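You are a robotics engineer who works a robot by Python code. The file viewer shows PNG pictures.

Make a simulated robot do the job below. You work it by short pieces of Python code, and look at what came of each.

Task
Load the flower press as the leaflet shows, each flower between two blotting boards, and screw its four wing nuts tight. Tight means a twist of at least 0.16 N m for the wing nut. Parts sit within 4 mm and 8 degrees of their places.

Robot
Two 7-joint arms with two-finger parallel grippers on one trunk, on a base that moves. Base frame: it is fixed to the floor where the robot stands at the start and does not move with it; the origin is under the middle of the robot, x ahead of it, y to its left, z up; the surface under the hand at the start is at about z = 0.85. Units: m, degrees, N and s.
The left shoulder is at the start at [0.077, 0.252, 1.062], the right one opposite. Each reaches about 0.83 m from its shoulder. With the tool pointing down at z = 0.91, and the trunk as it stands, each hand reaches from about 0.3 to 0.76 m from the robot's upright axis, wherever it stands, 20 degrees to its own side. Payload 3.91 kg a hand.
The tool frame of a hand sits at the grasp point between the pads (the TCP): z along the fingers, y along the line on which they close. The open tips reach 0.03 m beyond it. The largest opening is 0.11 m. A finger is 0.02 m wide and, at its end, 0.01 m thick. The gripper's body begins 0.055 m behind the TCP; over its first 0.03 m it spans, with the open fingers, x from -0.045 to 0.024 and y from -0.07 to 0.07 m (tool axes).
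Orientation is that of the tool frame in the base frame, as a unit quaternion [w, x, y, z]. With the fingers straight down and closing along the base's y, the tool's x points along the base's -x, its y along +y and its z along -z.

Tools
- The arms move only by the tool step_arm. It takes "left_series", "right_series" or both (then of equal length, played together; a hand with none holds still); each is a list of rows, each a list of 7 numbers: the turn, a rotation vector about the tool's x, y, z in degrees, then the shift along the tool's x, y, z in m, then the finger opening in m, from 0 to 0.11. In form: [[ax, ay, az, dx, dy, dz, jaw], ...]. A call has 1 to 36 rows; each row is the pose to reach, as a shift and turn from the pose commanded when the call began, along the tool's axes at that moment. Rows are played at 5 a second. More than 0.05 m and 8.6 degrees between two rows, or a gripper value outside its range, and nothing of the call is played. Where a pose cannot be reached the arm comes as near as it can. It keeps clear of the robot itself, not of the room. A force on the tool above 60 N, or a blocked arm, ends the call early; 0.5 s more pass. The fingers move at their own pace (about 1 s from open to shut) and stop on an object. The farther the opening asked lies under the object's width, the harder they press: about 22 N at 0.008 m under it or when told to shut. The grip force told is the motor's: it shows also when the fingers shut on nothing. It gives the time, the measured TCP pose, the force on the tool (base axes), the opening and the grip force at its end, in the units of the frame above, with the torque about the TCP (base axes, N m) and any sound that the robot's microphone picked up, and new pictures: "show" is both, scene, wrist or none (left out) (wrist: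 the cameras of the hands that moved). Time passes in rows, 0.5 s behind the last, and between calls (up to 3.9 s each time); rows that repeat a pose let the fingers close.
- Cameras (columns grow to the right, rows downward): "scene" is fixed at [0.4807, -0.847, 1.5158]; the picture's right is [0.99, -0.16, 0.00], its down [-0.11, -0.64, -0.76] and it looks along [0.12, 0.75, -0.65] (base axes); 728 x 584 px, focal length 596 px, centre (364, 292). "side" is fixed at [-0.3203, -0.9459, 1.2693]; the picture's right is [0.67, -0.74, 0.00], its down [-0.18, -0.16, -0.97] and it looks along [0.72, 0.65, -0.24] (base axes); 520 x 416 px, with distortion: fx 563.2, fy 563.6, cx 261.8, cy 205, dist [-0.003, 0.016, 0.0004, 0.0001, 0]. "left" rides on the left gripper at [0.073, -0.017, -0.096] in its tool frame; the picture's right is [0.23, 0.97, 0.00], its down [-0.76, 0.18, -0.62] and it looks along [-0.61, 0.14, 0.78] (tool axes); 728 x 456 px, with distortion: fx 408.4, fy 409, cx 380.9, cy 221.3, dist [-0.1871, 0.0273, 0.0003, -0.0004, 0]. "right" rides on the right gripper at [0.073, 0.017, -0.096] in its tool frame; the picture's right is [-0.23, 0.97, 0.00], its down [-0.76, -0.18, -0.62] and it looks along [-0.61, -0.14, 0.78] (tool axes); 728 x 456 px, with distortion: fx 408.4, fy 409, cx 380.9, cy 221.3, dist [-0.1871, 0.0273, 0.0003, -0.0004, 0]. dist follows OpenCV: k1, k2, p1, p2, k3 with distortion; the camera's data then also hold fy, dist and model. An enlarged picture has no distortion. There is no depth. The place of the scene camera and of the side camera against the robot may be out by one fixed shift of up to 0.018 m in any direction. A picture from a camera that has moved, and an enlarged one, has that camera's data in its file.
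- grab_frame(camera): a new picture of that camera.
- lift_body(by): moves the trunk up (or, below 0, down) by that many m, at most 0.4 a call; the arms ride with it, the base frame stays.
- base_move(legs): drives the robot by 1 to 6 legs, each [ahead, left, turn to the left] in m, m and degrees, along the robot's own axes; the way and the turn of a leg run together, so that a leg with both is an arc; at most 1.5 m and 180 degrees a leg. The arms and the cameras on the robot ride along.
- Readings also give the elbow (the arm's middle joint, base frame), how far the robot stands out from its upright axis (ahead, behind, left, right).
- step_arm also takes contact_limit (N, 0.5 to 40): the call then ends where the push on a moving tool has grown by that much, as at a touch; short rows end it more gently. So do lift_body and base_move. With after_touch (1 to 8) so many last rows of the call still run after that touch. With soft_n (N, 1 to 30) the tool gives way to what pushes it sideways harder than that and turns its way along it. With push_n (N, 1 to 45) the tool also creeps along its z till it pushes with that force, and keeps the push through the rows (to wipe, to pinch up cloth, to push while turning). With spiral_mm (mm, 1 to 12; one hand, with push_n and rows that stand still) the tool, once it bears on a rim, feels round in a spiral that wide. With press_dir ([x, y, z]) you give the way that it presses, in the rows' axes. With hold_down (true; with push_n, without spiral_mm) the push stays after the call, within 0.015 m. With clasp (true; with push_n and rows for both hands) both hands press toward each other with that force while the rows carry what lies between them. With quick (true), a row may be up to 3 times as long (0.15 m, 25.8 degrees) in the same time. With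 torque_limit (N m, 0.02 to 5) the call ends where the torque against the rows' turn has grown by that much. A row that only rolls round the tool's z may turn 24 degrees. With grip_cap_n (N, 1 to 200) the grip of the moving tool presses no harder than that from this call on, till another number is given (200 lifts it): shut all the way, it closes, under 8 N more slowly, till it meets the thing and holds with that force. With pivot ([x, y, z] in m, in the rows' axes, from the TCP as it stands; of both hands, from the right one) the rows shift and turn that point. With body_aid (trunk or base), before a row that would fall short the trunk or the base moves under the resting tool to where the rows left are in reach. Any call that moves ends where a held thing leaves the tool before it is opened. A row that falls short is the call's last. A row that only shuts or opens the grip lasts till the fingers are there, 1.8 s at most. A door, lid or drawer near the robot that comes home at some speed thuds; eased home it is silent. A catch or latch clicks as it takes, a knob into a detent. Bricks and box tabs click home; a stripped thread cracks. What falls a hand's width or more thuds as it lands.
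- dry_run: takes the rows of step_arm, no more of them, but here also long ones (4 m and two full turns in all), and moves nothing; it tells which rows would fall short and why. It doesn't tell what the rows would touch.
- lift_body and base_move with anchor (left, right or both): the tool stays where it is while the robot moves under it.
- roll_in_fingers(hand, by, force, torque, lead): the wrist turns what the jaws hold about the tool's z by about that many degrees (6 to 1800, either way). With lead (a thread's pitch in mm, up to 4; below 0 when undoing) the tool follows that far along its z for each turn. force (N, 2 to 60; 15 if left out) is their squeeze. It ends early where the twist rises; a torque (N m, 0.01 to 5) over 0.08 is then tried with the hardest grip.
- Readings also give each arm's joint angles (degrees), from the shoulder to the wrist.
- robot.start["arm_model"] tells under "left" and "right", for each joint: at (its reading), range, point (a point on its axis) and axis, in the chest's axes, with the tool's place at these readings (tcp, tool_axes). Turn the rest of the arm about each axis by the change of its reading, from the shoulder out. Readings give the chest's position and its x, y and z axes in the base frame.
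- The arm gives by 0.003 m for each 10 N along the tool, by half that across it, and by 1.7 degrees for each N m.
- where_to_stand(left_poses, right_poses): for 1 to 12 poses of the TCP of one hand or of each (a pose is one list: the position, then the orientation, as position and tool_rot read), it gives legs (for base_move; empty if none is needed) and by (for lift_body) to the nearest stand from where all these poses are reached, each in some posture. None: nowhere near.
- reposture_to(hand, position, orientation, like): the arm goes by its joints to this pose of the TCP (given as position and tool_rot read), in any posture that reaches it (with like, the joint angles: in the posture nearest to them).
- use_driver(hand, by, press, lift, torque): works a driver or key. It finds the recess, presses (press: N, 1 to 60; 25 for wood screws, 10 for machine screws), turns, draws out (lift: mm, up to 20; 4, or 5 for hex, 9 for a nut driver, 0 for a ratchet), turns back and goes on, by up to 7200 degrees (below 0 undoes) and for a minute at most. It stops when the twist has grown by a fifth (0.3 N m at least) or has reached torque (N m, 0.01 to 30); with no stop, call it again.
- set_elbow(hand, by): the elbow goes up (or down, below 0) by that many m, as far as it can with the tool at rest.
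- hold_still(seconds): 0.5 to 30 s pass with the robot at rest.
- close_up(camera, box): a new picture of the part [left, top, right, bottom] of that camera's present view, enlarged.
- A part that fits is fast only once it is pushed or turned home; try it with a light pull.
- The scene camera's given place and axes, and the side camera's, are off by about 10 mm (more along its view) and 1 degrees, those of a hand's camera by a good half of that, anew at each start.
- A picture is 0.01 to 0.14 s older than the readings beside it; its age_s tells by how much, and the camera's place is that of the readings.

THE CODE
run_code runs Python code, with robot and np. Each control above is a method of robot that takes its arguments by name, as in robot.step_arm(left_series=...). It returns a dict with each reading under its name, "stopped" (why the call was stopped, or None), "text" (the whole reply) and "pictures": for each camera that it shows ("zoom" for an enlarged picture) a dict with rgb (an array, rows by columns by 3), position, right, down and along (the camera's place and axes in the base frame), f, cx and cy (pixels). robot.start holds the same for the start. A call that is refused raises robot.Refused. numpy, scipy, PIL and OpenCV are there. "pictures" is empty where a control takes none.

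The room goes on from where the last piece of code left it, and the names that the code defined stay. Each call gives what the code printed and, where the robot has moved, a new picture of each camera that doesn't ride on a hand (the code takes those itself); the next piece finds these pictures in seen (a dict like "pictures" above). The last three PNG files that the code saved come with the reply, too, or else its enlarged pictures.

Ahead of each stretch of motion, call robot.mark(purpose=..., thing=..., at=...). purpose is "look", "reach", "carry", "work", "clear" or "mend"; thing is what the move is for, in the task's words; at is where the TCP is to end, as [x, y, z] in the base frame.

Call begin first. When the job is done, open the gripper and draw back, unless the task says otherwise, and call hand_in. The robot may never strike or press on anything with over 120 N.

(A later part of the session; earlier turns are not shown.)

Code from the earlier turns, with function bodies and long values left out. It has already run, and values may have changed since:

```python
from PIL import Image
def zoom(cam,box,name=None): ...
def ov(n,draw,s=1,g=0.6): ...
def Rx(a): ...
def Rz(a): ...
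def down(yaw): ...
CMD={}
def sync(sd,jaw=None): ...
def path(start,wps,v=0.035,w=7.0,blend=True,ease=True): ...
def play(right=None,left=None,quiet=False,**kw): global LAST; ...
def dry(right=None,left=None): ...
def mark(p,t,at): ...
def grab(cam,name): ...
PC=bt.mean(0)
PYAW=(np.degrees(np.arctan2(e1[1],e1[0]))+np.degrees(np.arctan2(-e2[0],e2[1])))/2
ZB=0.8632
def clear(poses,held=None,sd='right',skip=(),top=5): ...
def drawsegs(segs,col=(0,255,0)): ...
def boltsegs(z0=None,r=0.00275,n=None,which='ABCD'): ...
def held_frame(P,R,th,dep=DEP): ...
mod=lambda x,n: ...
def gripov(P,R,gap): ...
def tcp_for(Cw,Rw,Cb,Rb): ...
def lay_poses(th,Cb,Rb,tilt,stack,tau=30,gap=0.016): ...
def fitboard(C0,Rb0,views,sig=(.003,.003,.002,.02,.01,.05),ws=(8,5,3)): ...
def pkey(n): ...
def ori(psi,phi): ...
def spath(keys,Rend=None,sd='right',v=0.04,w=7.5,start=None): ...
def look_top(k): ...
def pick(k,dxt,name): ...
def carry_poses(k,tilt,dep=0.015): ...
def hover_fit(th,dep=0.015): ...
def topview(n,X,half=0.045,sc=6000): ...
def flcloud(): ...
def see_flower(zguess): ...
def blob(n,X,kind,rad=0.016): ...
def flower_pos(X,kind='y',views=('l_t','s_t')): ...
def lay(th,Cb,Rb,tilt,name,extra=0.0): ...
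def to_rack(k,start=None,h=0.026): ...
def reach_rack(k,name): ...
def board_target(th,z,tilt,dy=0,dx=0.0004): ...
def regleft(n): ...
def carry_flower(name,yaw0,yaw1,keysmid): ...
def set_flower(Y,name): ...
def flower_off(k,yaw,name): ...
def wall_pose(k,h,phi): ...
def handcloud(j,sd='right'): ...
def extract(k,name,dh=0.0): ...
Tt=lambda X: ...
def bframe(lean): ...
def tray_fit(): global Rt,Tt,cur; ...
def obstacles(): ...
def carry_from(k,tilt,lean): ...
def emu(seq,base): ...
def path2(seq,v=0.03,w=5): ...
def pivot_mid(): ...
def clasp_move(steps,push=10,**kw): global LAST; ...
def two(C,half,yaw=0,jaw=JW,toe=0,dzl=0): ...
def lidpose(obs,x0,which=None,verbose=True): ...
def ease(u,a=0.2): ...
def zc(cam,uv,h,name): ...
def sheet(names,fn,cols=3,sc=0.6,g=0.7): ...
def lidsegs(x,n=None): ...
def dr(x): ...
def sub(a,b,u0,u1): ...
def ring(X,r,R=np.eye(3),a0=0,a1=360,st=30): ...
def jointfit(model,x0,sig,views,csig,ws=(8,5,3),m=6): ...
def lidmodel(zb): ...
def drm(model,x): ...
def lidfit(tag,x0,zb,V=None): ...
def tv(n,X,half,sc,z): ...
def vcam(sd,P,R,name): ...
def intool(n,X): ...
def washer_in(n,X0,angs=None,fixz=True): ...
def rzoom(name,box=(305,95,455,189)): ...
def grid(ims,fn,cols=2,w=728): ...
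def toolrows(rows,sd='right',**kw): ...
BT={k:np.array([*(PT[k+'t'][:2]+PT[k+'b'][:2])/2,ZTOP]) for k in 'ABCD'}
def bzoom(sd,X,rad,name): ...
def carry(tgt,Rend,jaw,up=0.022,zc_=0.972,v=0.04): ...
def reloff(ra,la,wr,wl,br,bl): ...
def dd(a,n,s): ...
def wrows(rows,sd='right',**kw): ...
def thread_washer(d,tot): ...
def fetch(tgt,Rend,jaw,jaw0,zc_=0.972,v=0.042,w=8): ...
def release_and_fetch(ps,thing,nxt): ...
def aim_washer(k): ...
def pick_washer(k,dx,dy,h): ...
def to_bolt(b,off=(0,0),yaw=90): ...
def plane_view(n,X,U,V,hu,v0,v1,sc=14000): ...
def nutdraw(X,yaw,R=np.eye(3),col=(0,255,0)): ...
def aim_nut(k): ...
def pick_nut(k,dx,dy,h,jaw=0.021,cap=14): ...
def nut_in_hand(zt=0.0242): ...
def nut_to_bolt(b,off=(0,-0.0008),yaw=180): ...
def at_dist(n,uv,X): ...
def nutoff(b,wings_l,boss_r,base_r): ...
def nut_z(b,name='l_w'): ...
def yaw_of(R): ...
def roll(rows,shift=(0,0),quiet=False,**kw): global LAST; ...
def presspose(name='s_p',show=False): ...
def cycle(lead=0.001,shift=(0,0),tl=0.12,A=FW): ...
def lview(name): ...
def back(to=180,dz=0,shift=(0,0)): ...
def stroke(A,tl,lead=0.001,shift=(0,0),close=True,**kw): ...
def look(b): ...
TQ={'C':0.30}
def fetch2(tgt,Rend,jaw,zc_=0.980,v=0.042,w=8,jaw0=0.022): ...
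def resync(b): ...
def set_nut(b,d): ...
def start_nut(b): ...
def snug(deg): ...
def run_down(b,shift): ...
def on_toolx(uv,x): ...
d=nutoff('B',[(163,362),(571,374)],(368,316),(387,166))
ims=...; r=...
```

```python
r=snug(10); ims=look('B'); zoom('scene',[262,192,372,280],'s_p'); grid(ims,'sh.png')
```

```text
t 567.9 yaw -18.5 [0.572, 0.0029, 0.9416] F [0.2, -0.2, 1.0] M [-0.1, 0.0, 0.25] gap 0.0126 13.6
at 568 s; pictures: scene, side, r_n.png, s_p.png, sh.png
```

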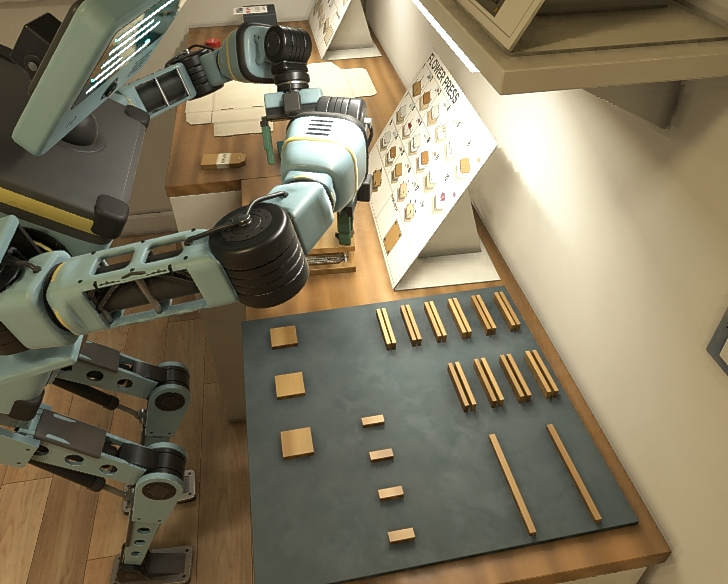

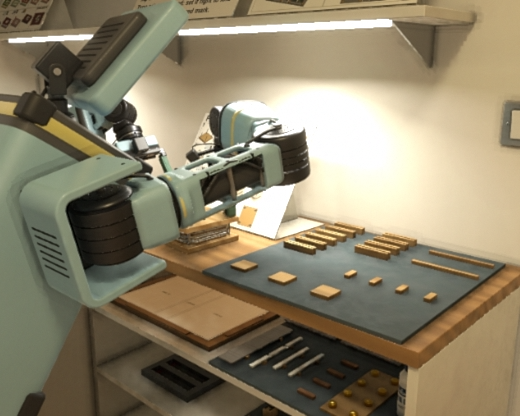

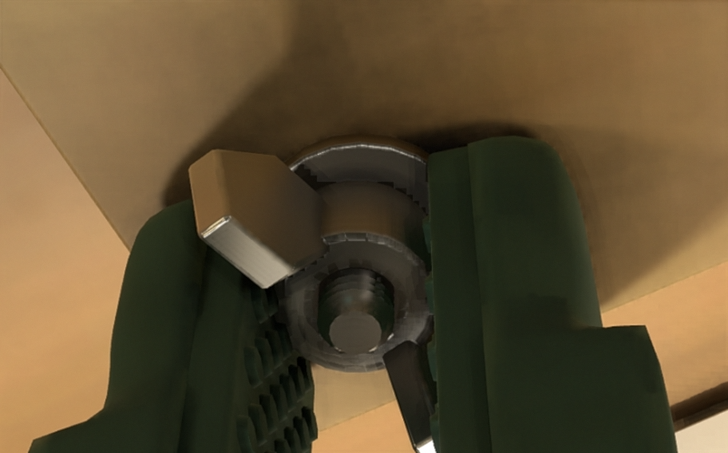

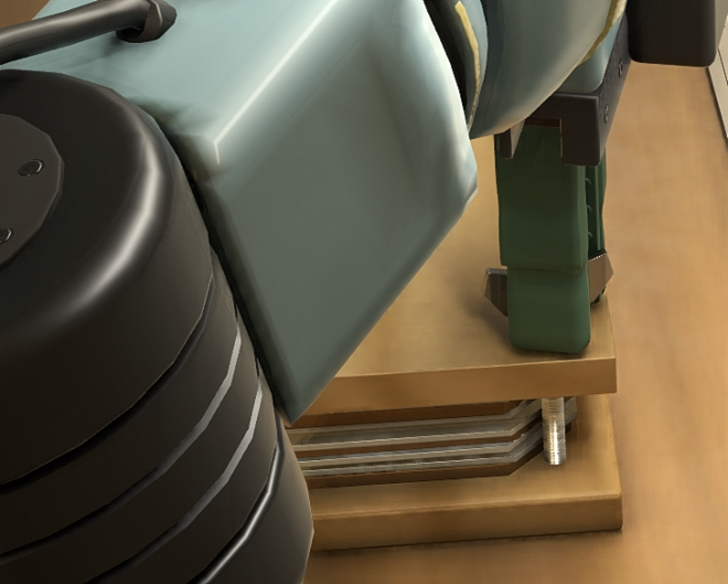

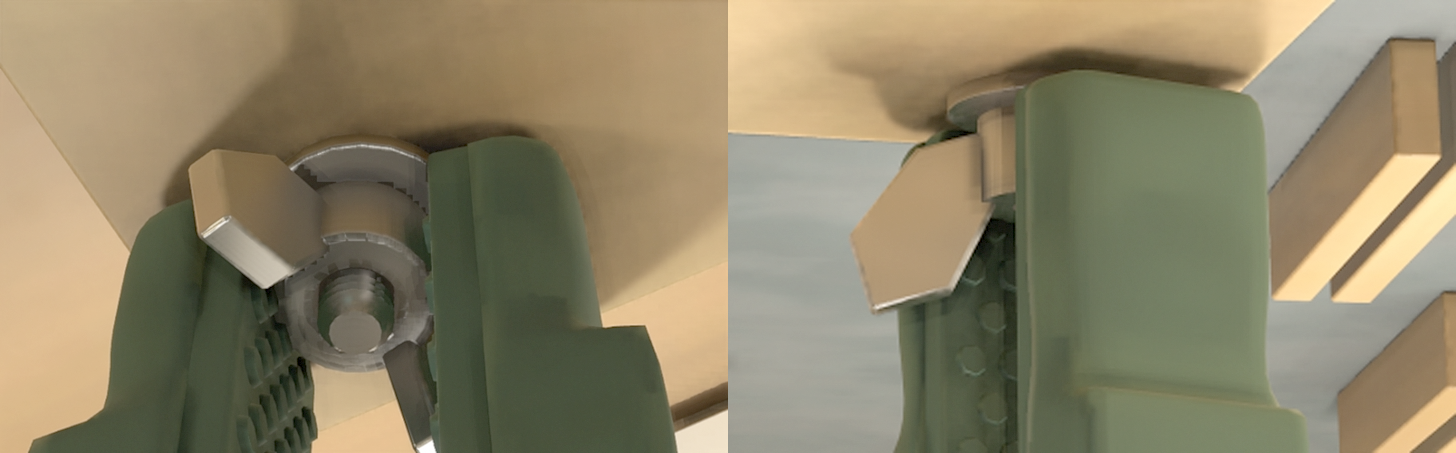

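```python
r=robot.hold_still(seconds=0.5); LAST=r; print(r['right_moment'],r['right_mean force'],r['right_finger_gap'])
for k in 'ACD': bzoom('left',BT[k]+[-0.003,-0.002,-0.004],0.02,'l_f'+k)
grid([ov('l_f'+k,lambda a,n,s:None) for k in 'ACD']+[ov('l_seatC',lambda a,n,s:None)],'sh.png')
```

```text
[-0.08, -0.02, 0.23] [0.01, 0.03, -0.16] 0.0126
at 568 s; pictures: scene, side, sh.png
```

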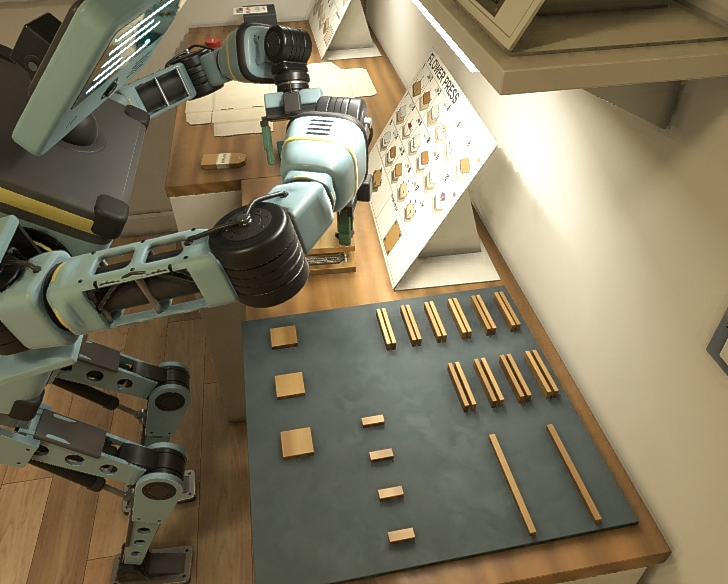

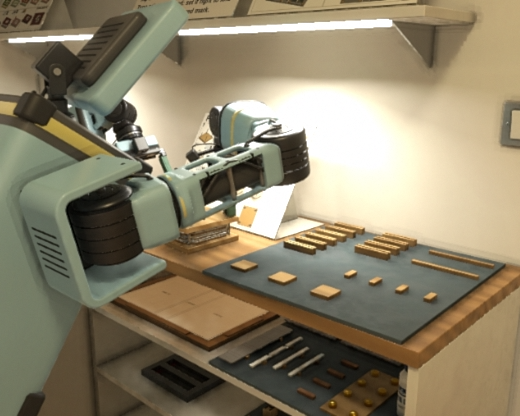

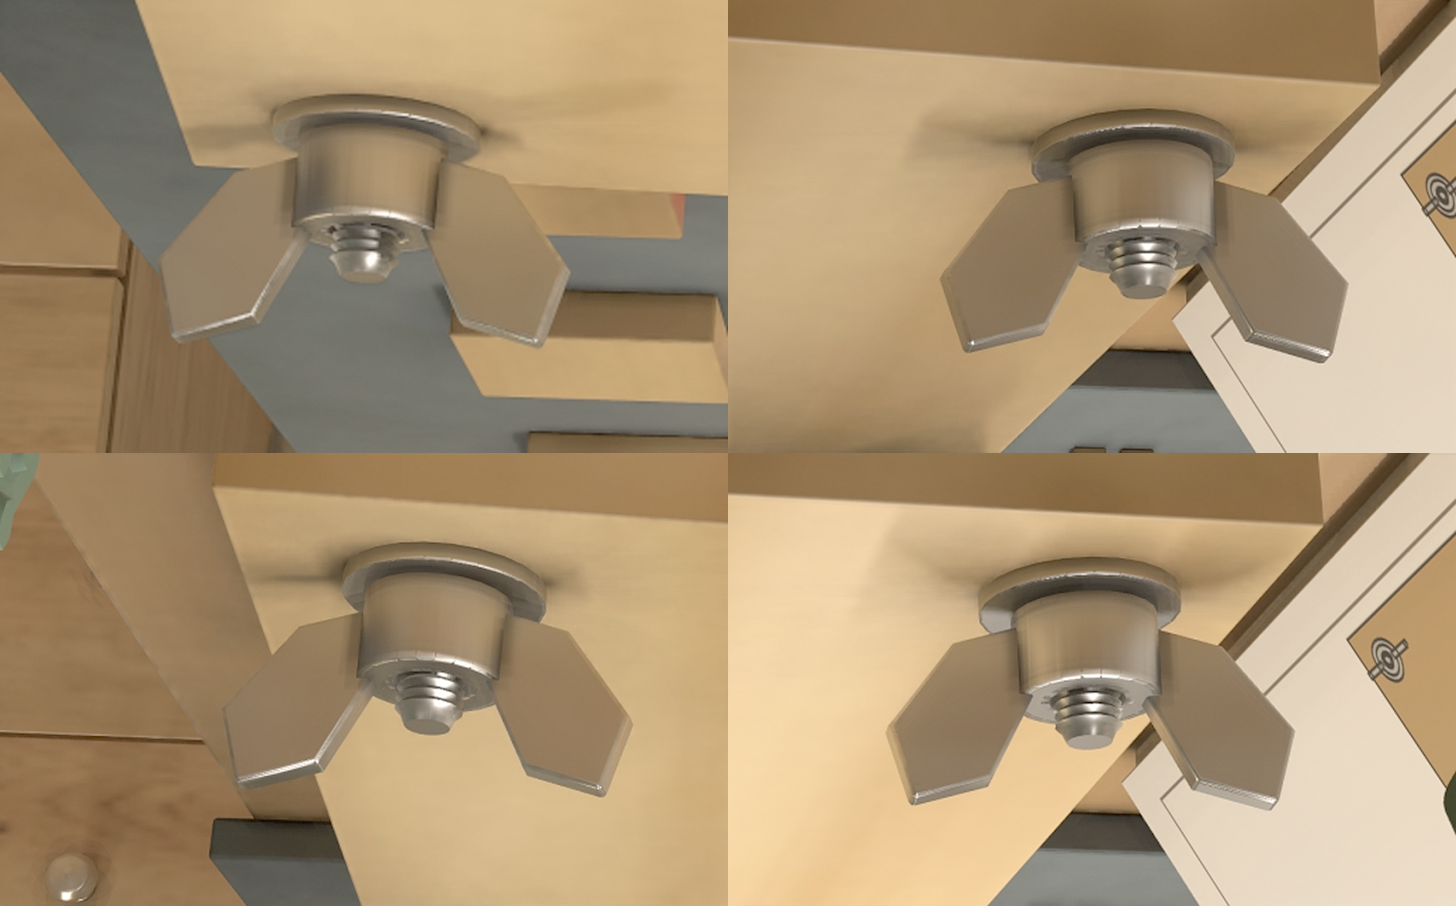

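```python
TQ['B']=0.24; resync('B'); sync('left',0.11)
P0,R0,_=CMD['right']
first=[[P0.copy(),R0,0.026],[P0+[0,0,0.004],R0,0.026],[P0+[0,0,0.015],R0,0.026],[P0+[0,0,0.030],R0,0.026]]
E=np.array([0.50,-0.20,1.05])
pr=first+path(first[-1],[(P0+[-0.004,-0.012,0.055],R0,0.035),(E,down(15),0.08)],v=0.04)
PLn=CMD['left']; pl=[list(PLn)]*4+path(PLn,[(np.array([0.49,0.30,1.04]),Rx(-25)@down(-98),0.11)],v=0.018)
n=max(len(pr),len(pl)); r=dry(right=pr+[pr[-1]]*(n-len(pr)),left=pl+[pl[-1]]*(n-len(pl))); clear(pr[4:]); clear(pl,sd='left')
if 'every row' in r['text']:
    mark('clear','wing nut',E); r=play(right=pr,left=pl)
    PP=np.array([PC[0]-0.003,PC[1]-0.003,PYAW-1]); PP=presspose(show=True); zoom('side',[150,195,250,265],'d_f'); grab('left','l_f')
```

```text
cmd-BT [-1.6 -4.2 19.3] meas-BT [-1.4 -2.4 18.4] -19.1 -18.5
every row is in reach
  clear: [(('fing', 'boltB'), 35, 0), (('fing', 'leaf'), 81, 0), (('fing', 'boltA'), 102, 0), (('body', 'leaf'), 102, 0), (('fing', 'boltC'), 105, 0)]
  clear: [(('fing', 'leaf'), 81, 0), (('fing', 'table'), 88, 0), (('fing', 'boltC'), 95, 0), (('fing', 'boltD'), 104, 0), (('body', 'leaf'), 119, 0)]
t 571.5 stopped: None
  right [0.4988, -0.1975, 1.0524] [0.002, -0.13, 0.992, -0.001] F [0.2, 0.1, 0.5] M [-0.01, 0.02, -0.02] gap 0.0797 0.0 q [148.0, 47.0, -83.4, 104.9, 112.6, -108.2, 48.0] el [0.3425, -0.4443, 1.1338]
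  left [0.4914, 0.3012, 1.0393] [0.163, 0.738, 0.639, -0.142] F [-0.2, 0.0, -0.3] M [0.03, 0.0, 0.0] gap 0.1098 0.0 q [125.7, 60.4, -59.1, 106.8, 117.4, -100.6, -43.1] el [0.2971, 0.5619, 1.0498]
   ["left joints allow a turn about the tool's z of: [130.0, -220.0]", "right joints allow a turn about the tool's z of: [130.0, -220.0]", 'stops so far: 1']
press mm [-1.7 -1.4] deg -2.74 (58, 0.5, 0.9)
at 571 s; pictures: scene, side, o1.png, d_f.png, l_f.png
```

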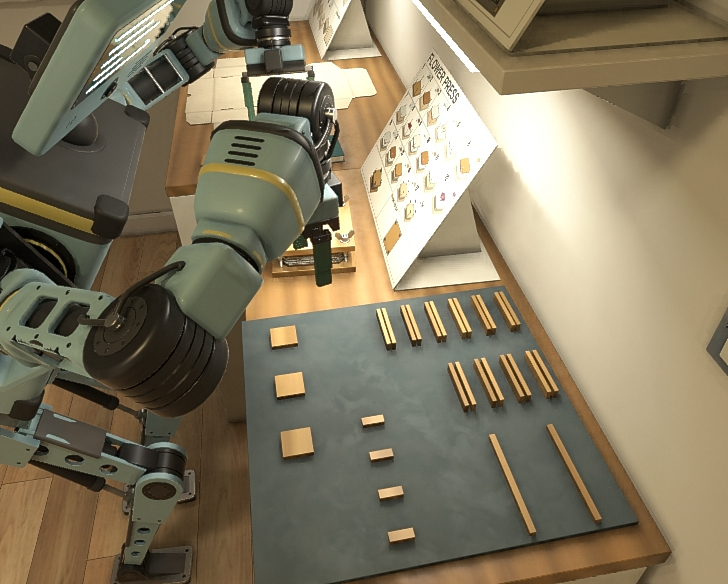

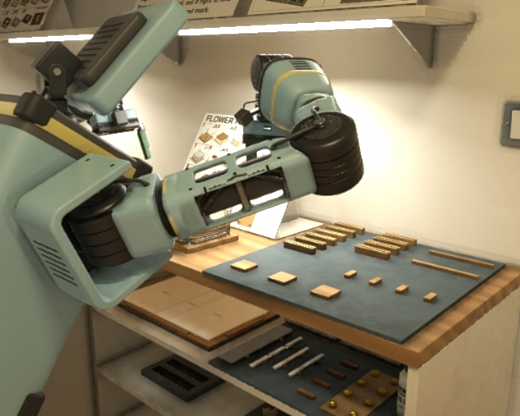

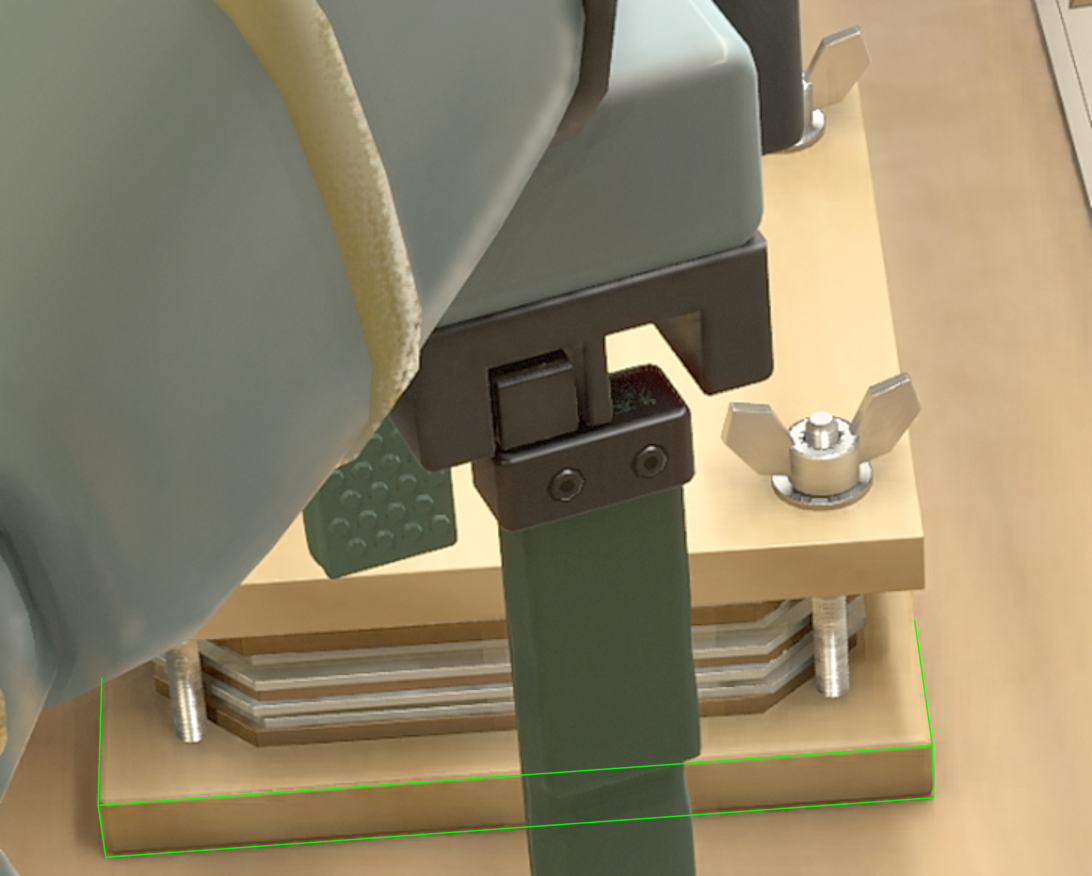

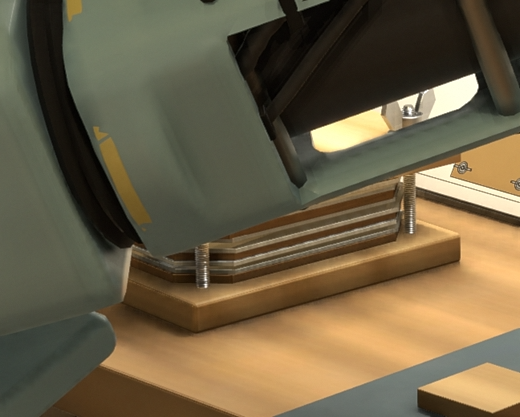

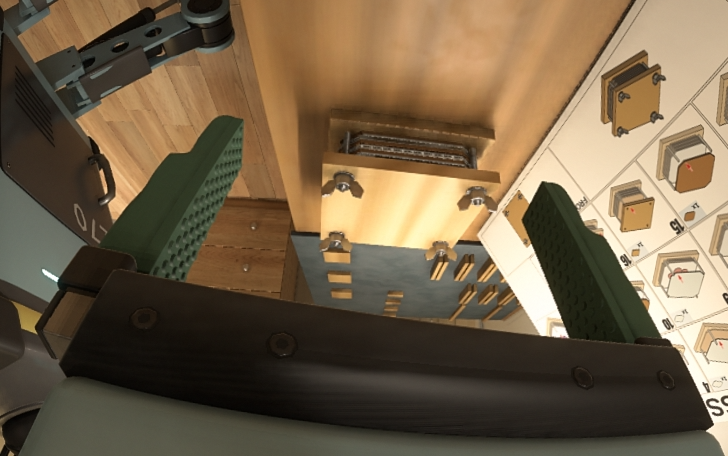

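```python
zoom('left',[305,95,515,275],'l_f2')
def fin(a,n,s):
    Q=Rz(PP[2]); c=np.array([PP[0],PP[1],0])
    drawsegs(lidsegs(np.array([PP[0],PP[1],ZB,0,0,PP[2]]))[:4],(255,0,255))(a,n,s)
a=ov('l_f2',lambda a,n,s:None,2.0,0.55)[::-1,::-1]; Image.fromarray(a).save('o1.png')
zoom('left',[330,115,490,180],'l_f3'); Image.fromarray(ov('l_f3',lambda a,n,s:None,2.0,0.45)[::-1,::-1]).save('o2.png')
zoom('scene',[355,40,505,290],'s_leaf'); Image.fromarray(ov('s_leaf',lambda a,n,s:None,2.0,1.0)).save('sh.png')
```

```text
at 571 s; pictures: o2.png, s_leaf.png, sh.png
```

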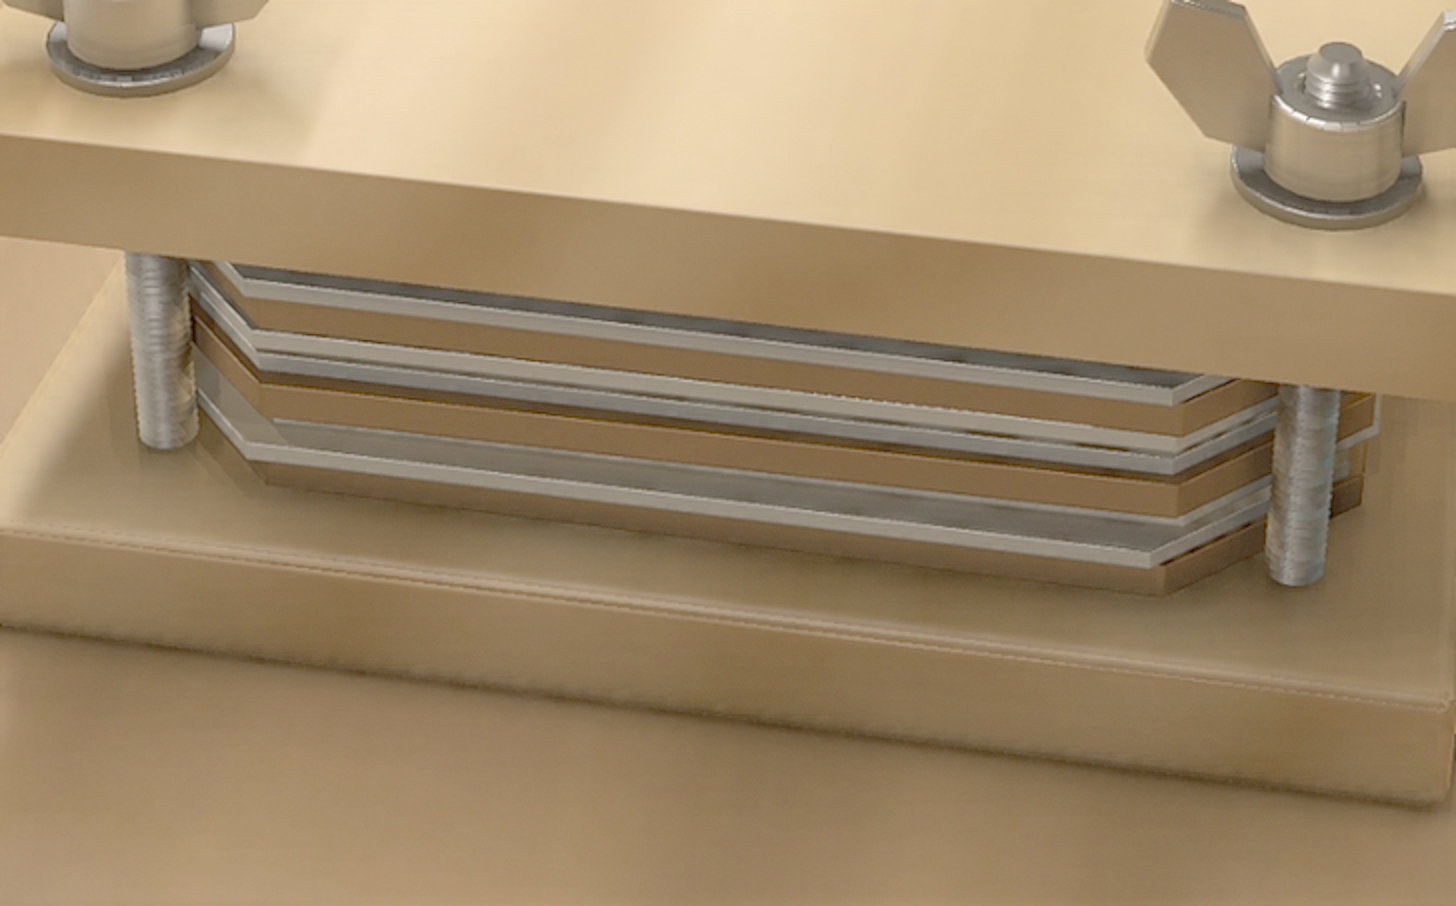

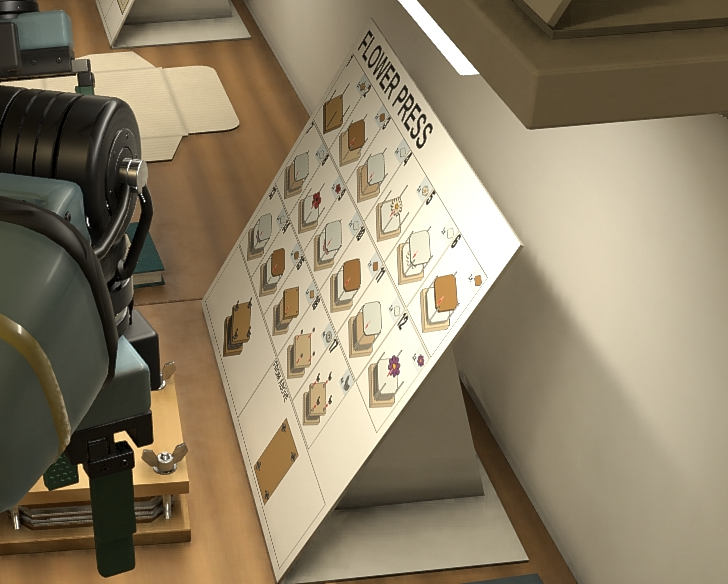

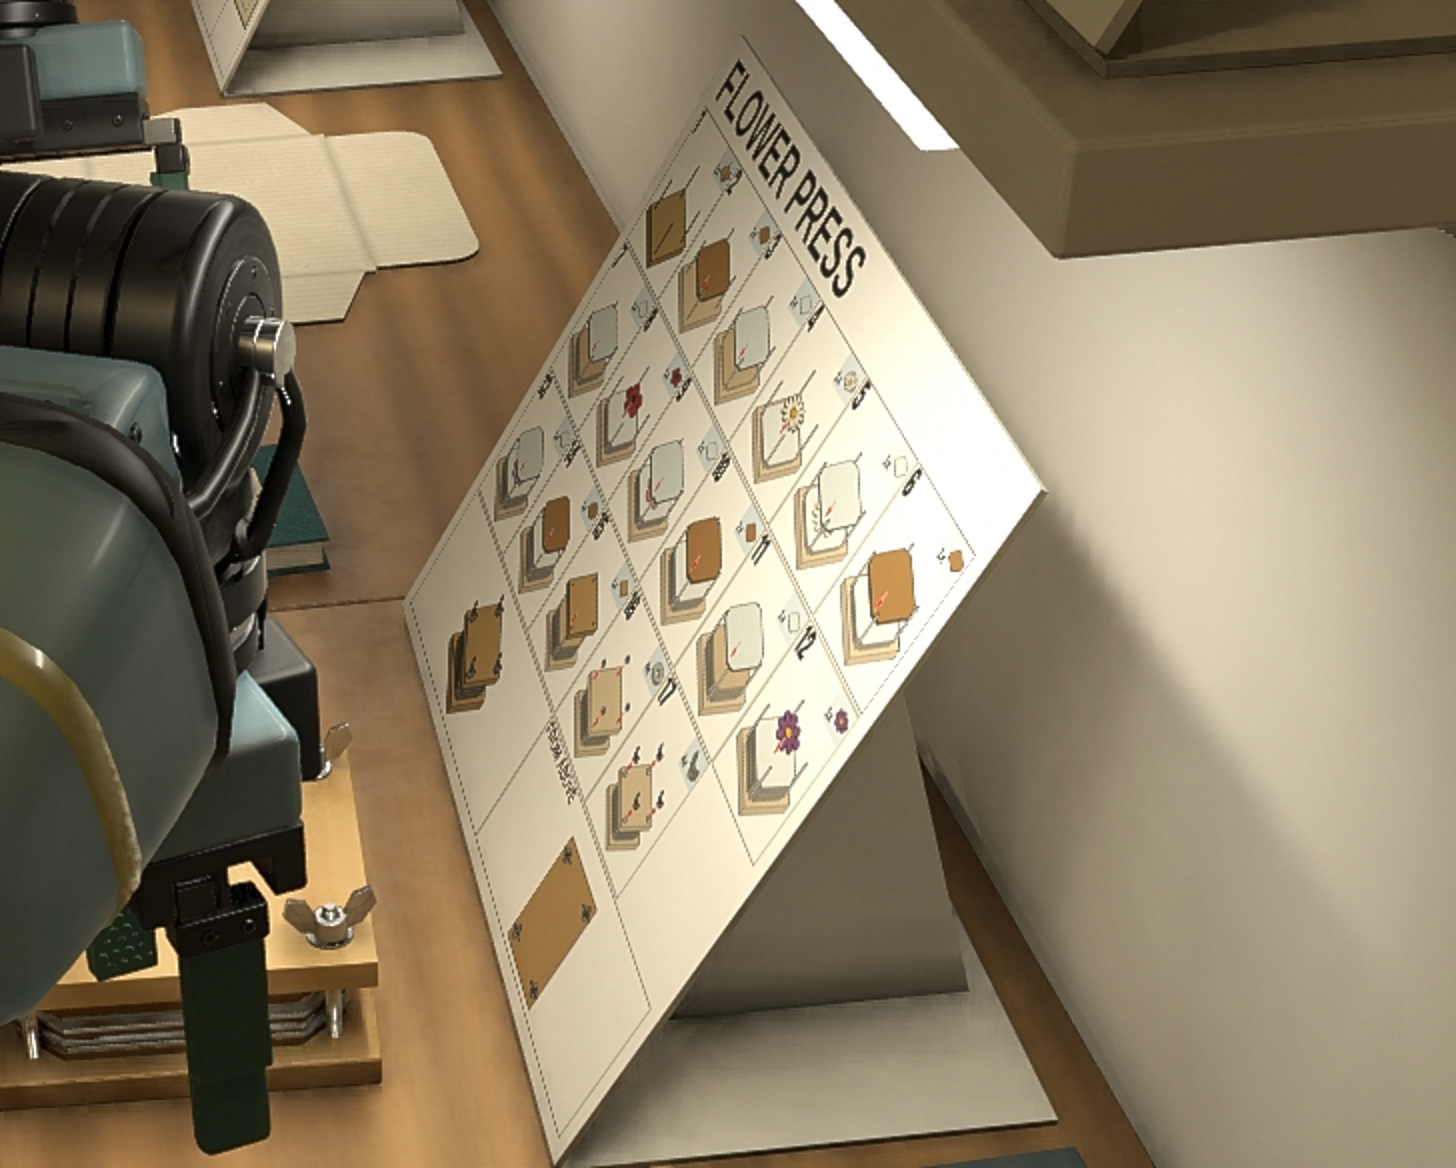

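```python
Image.fromarray(ov('l_f2',lambda a,n,s:None,1.8,0.6)[::-1,::-1]).save('final.png'); print(TQ)
```

```text
{'C': 0.3, 'A': 0.31, 'D': 0.245, 'B': 0.24}
at 571 s; pictures: final.png
```

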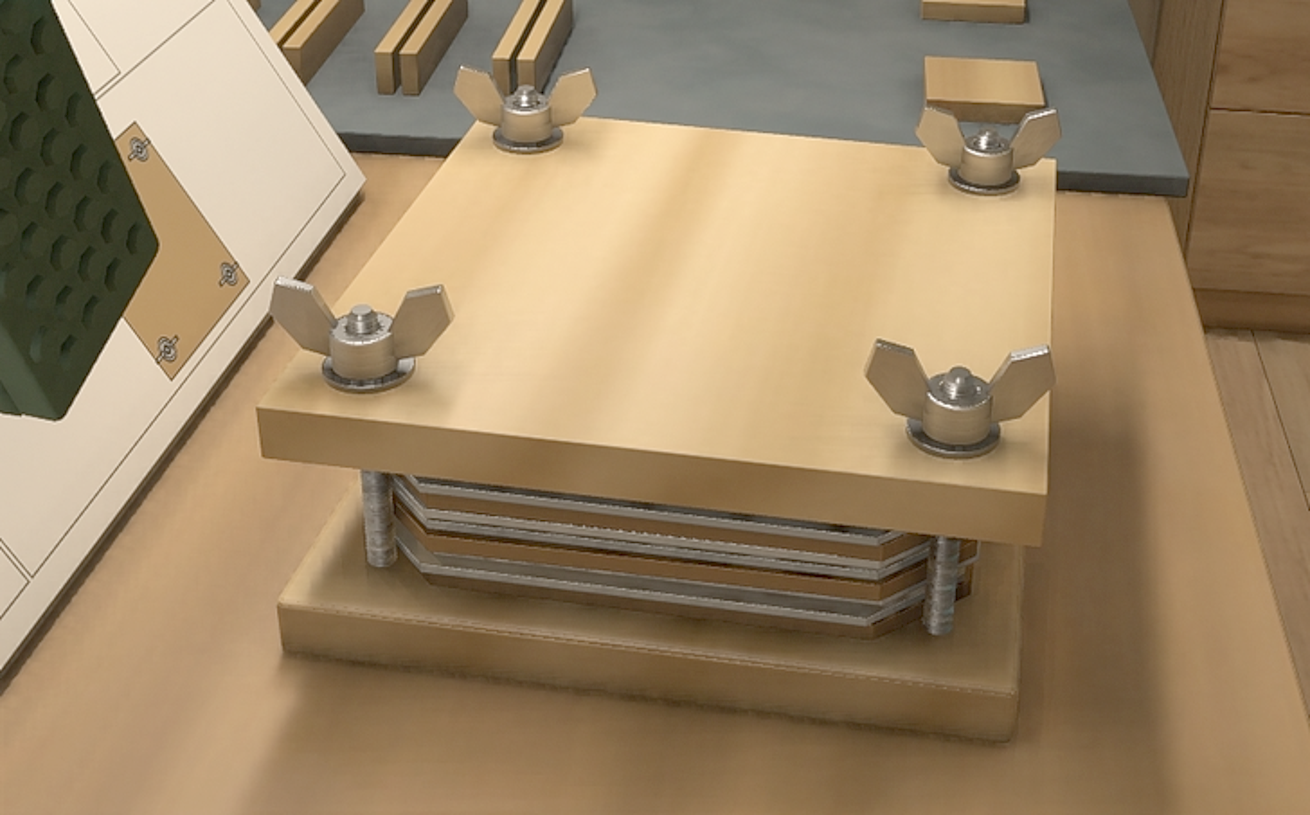

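Request:
hand_in()

```text
Handed in.
```

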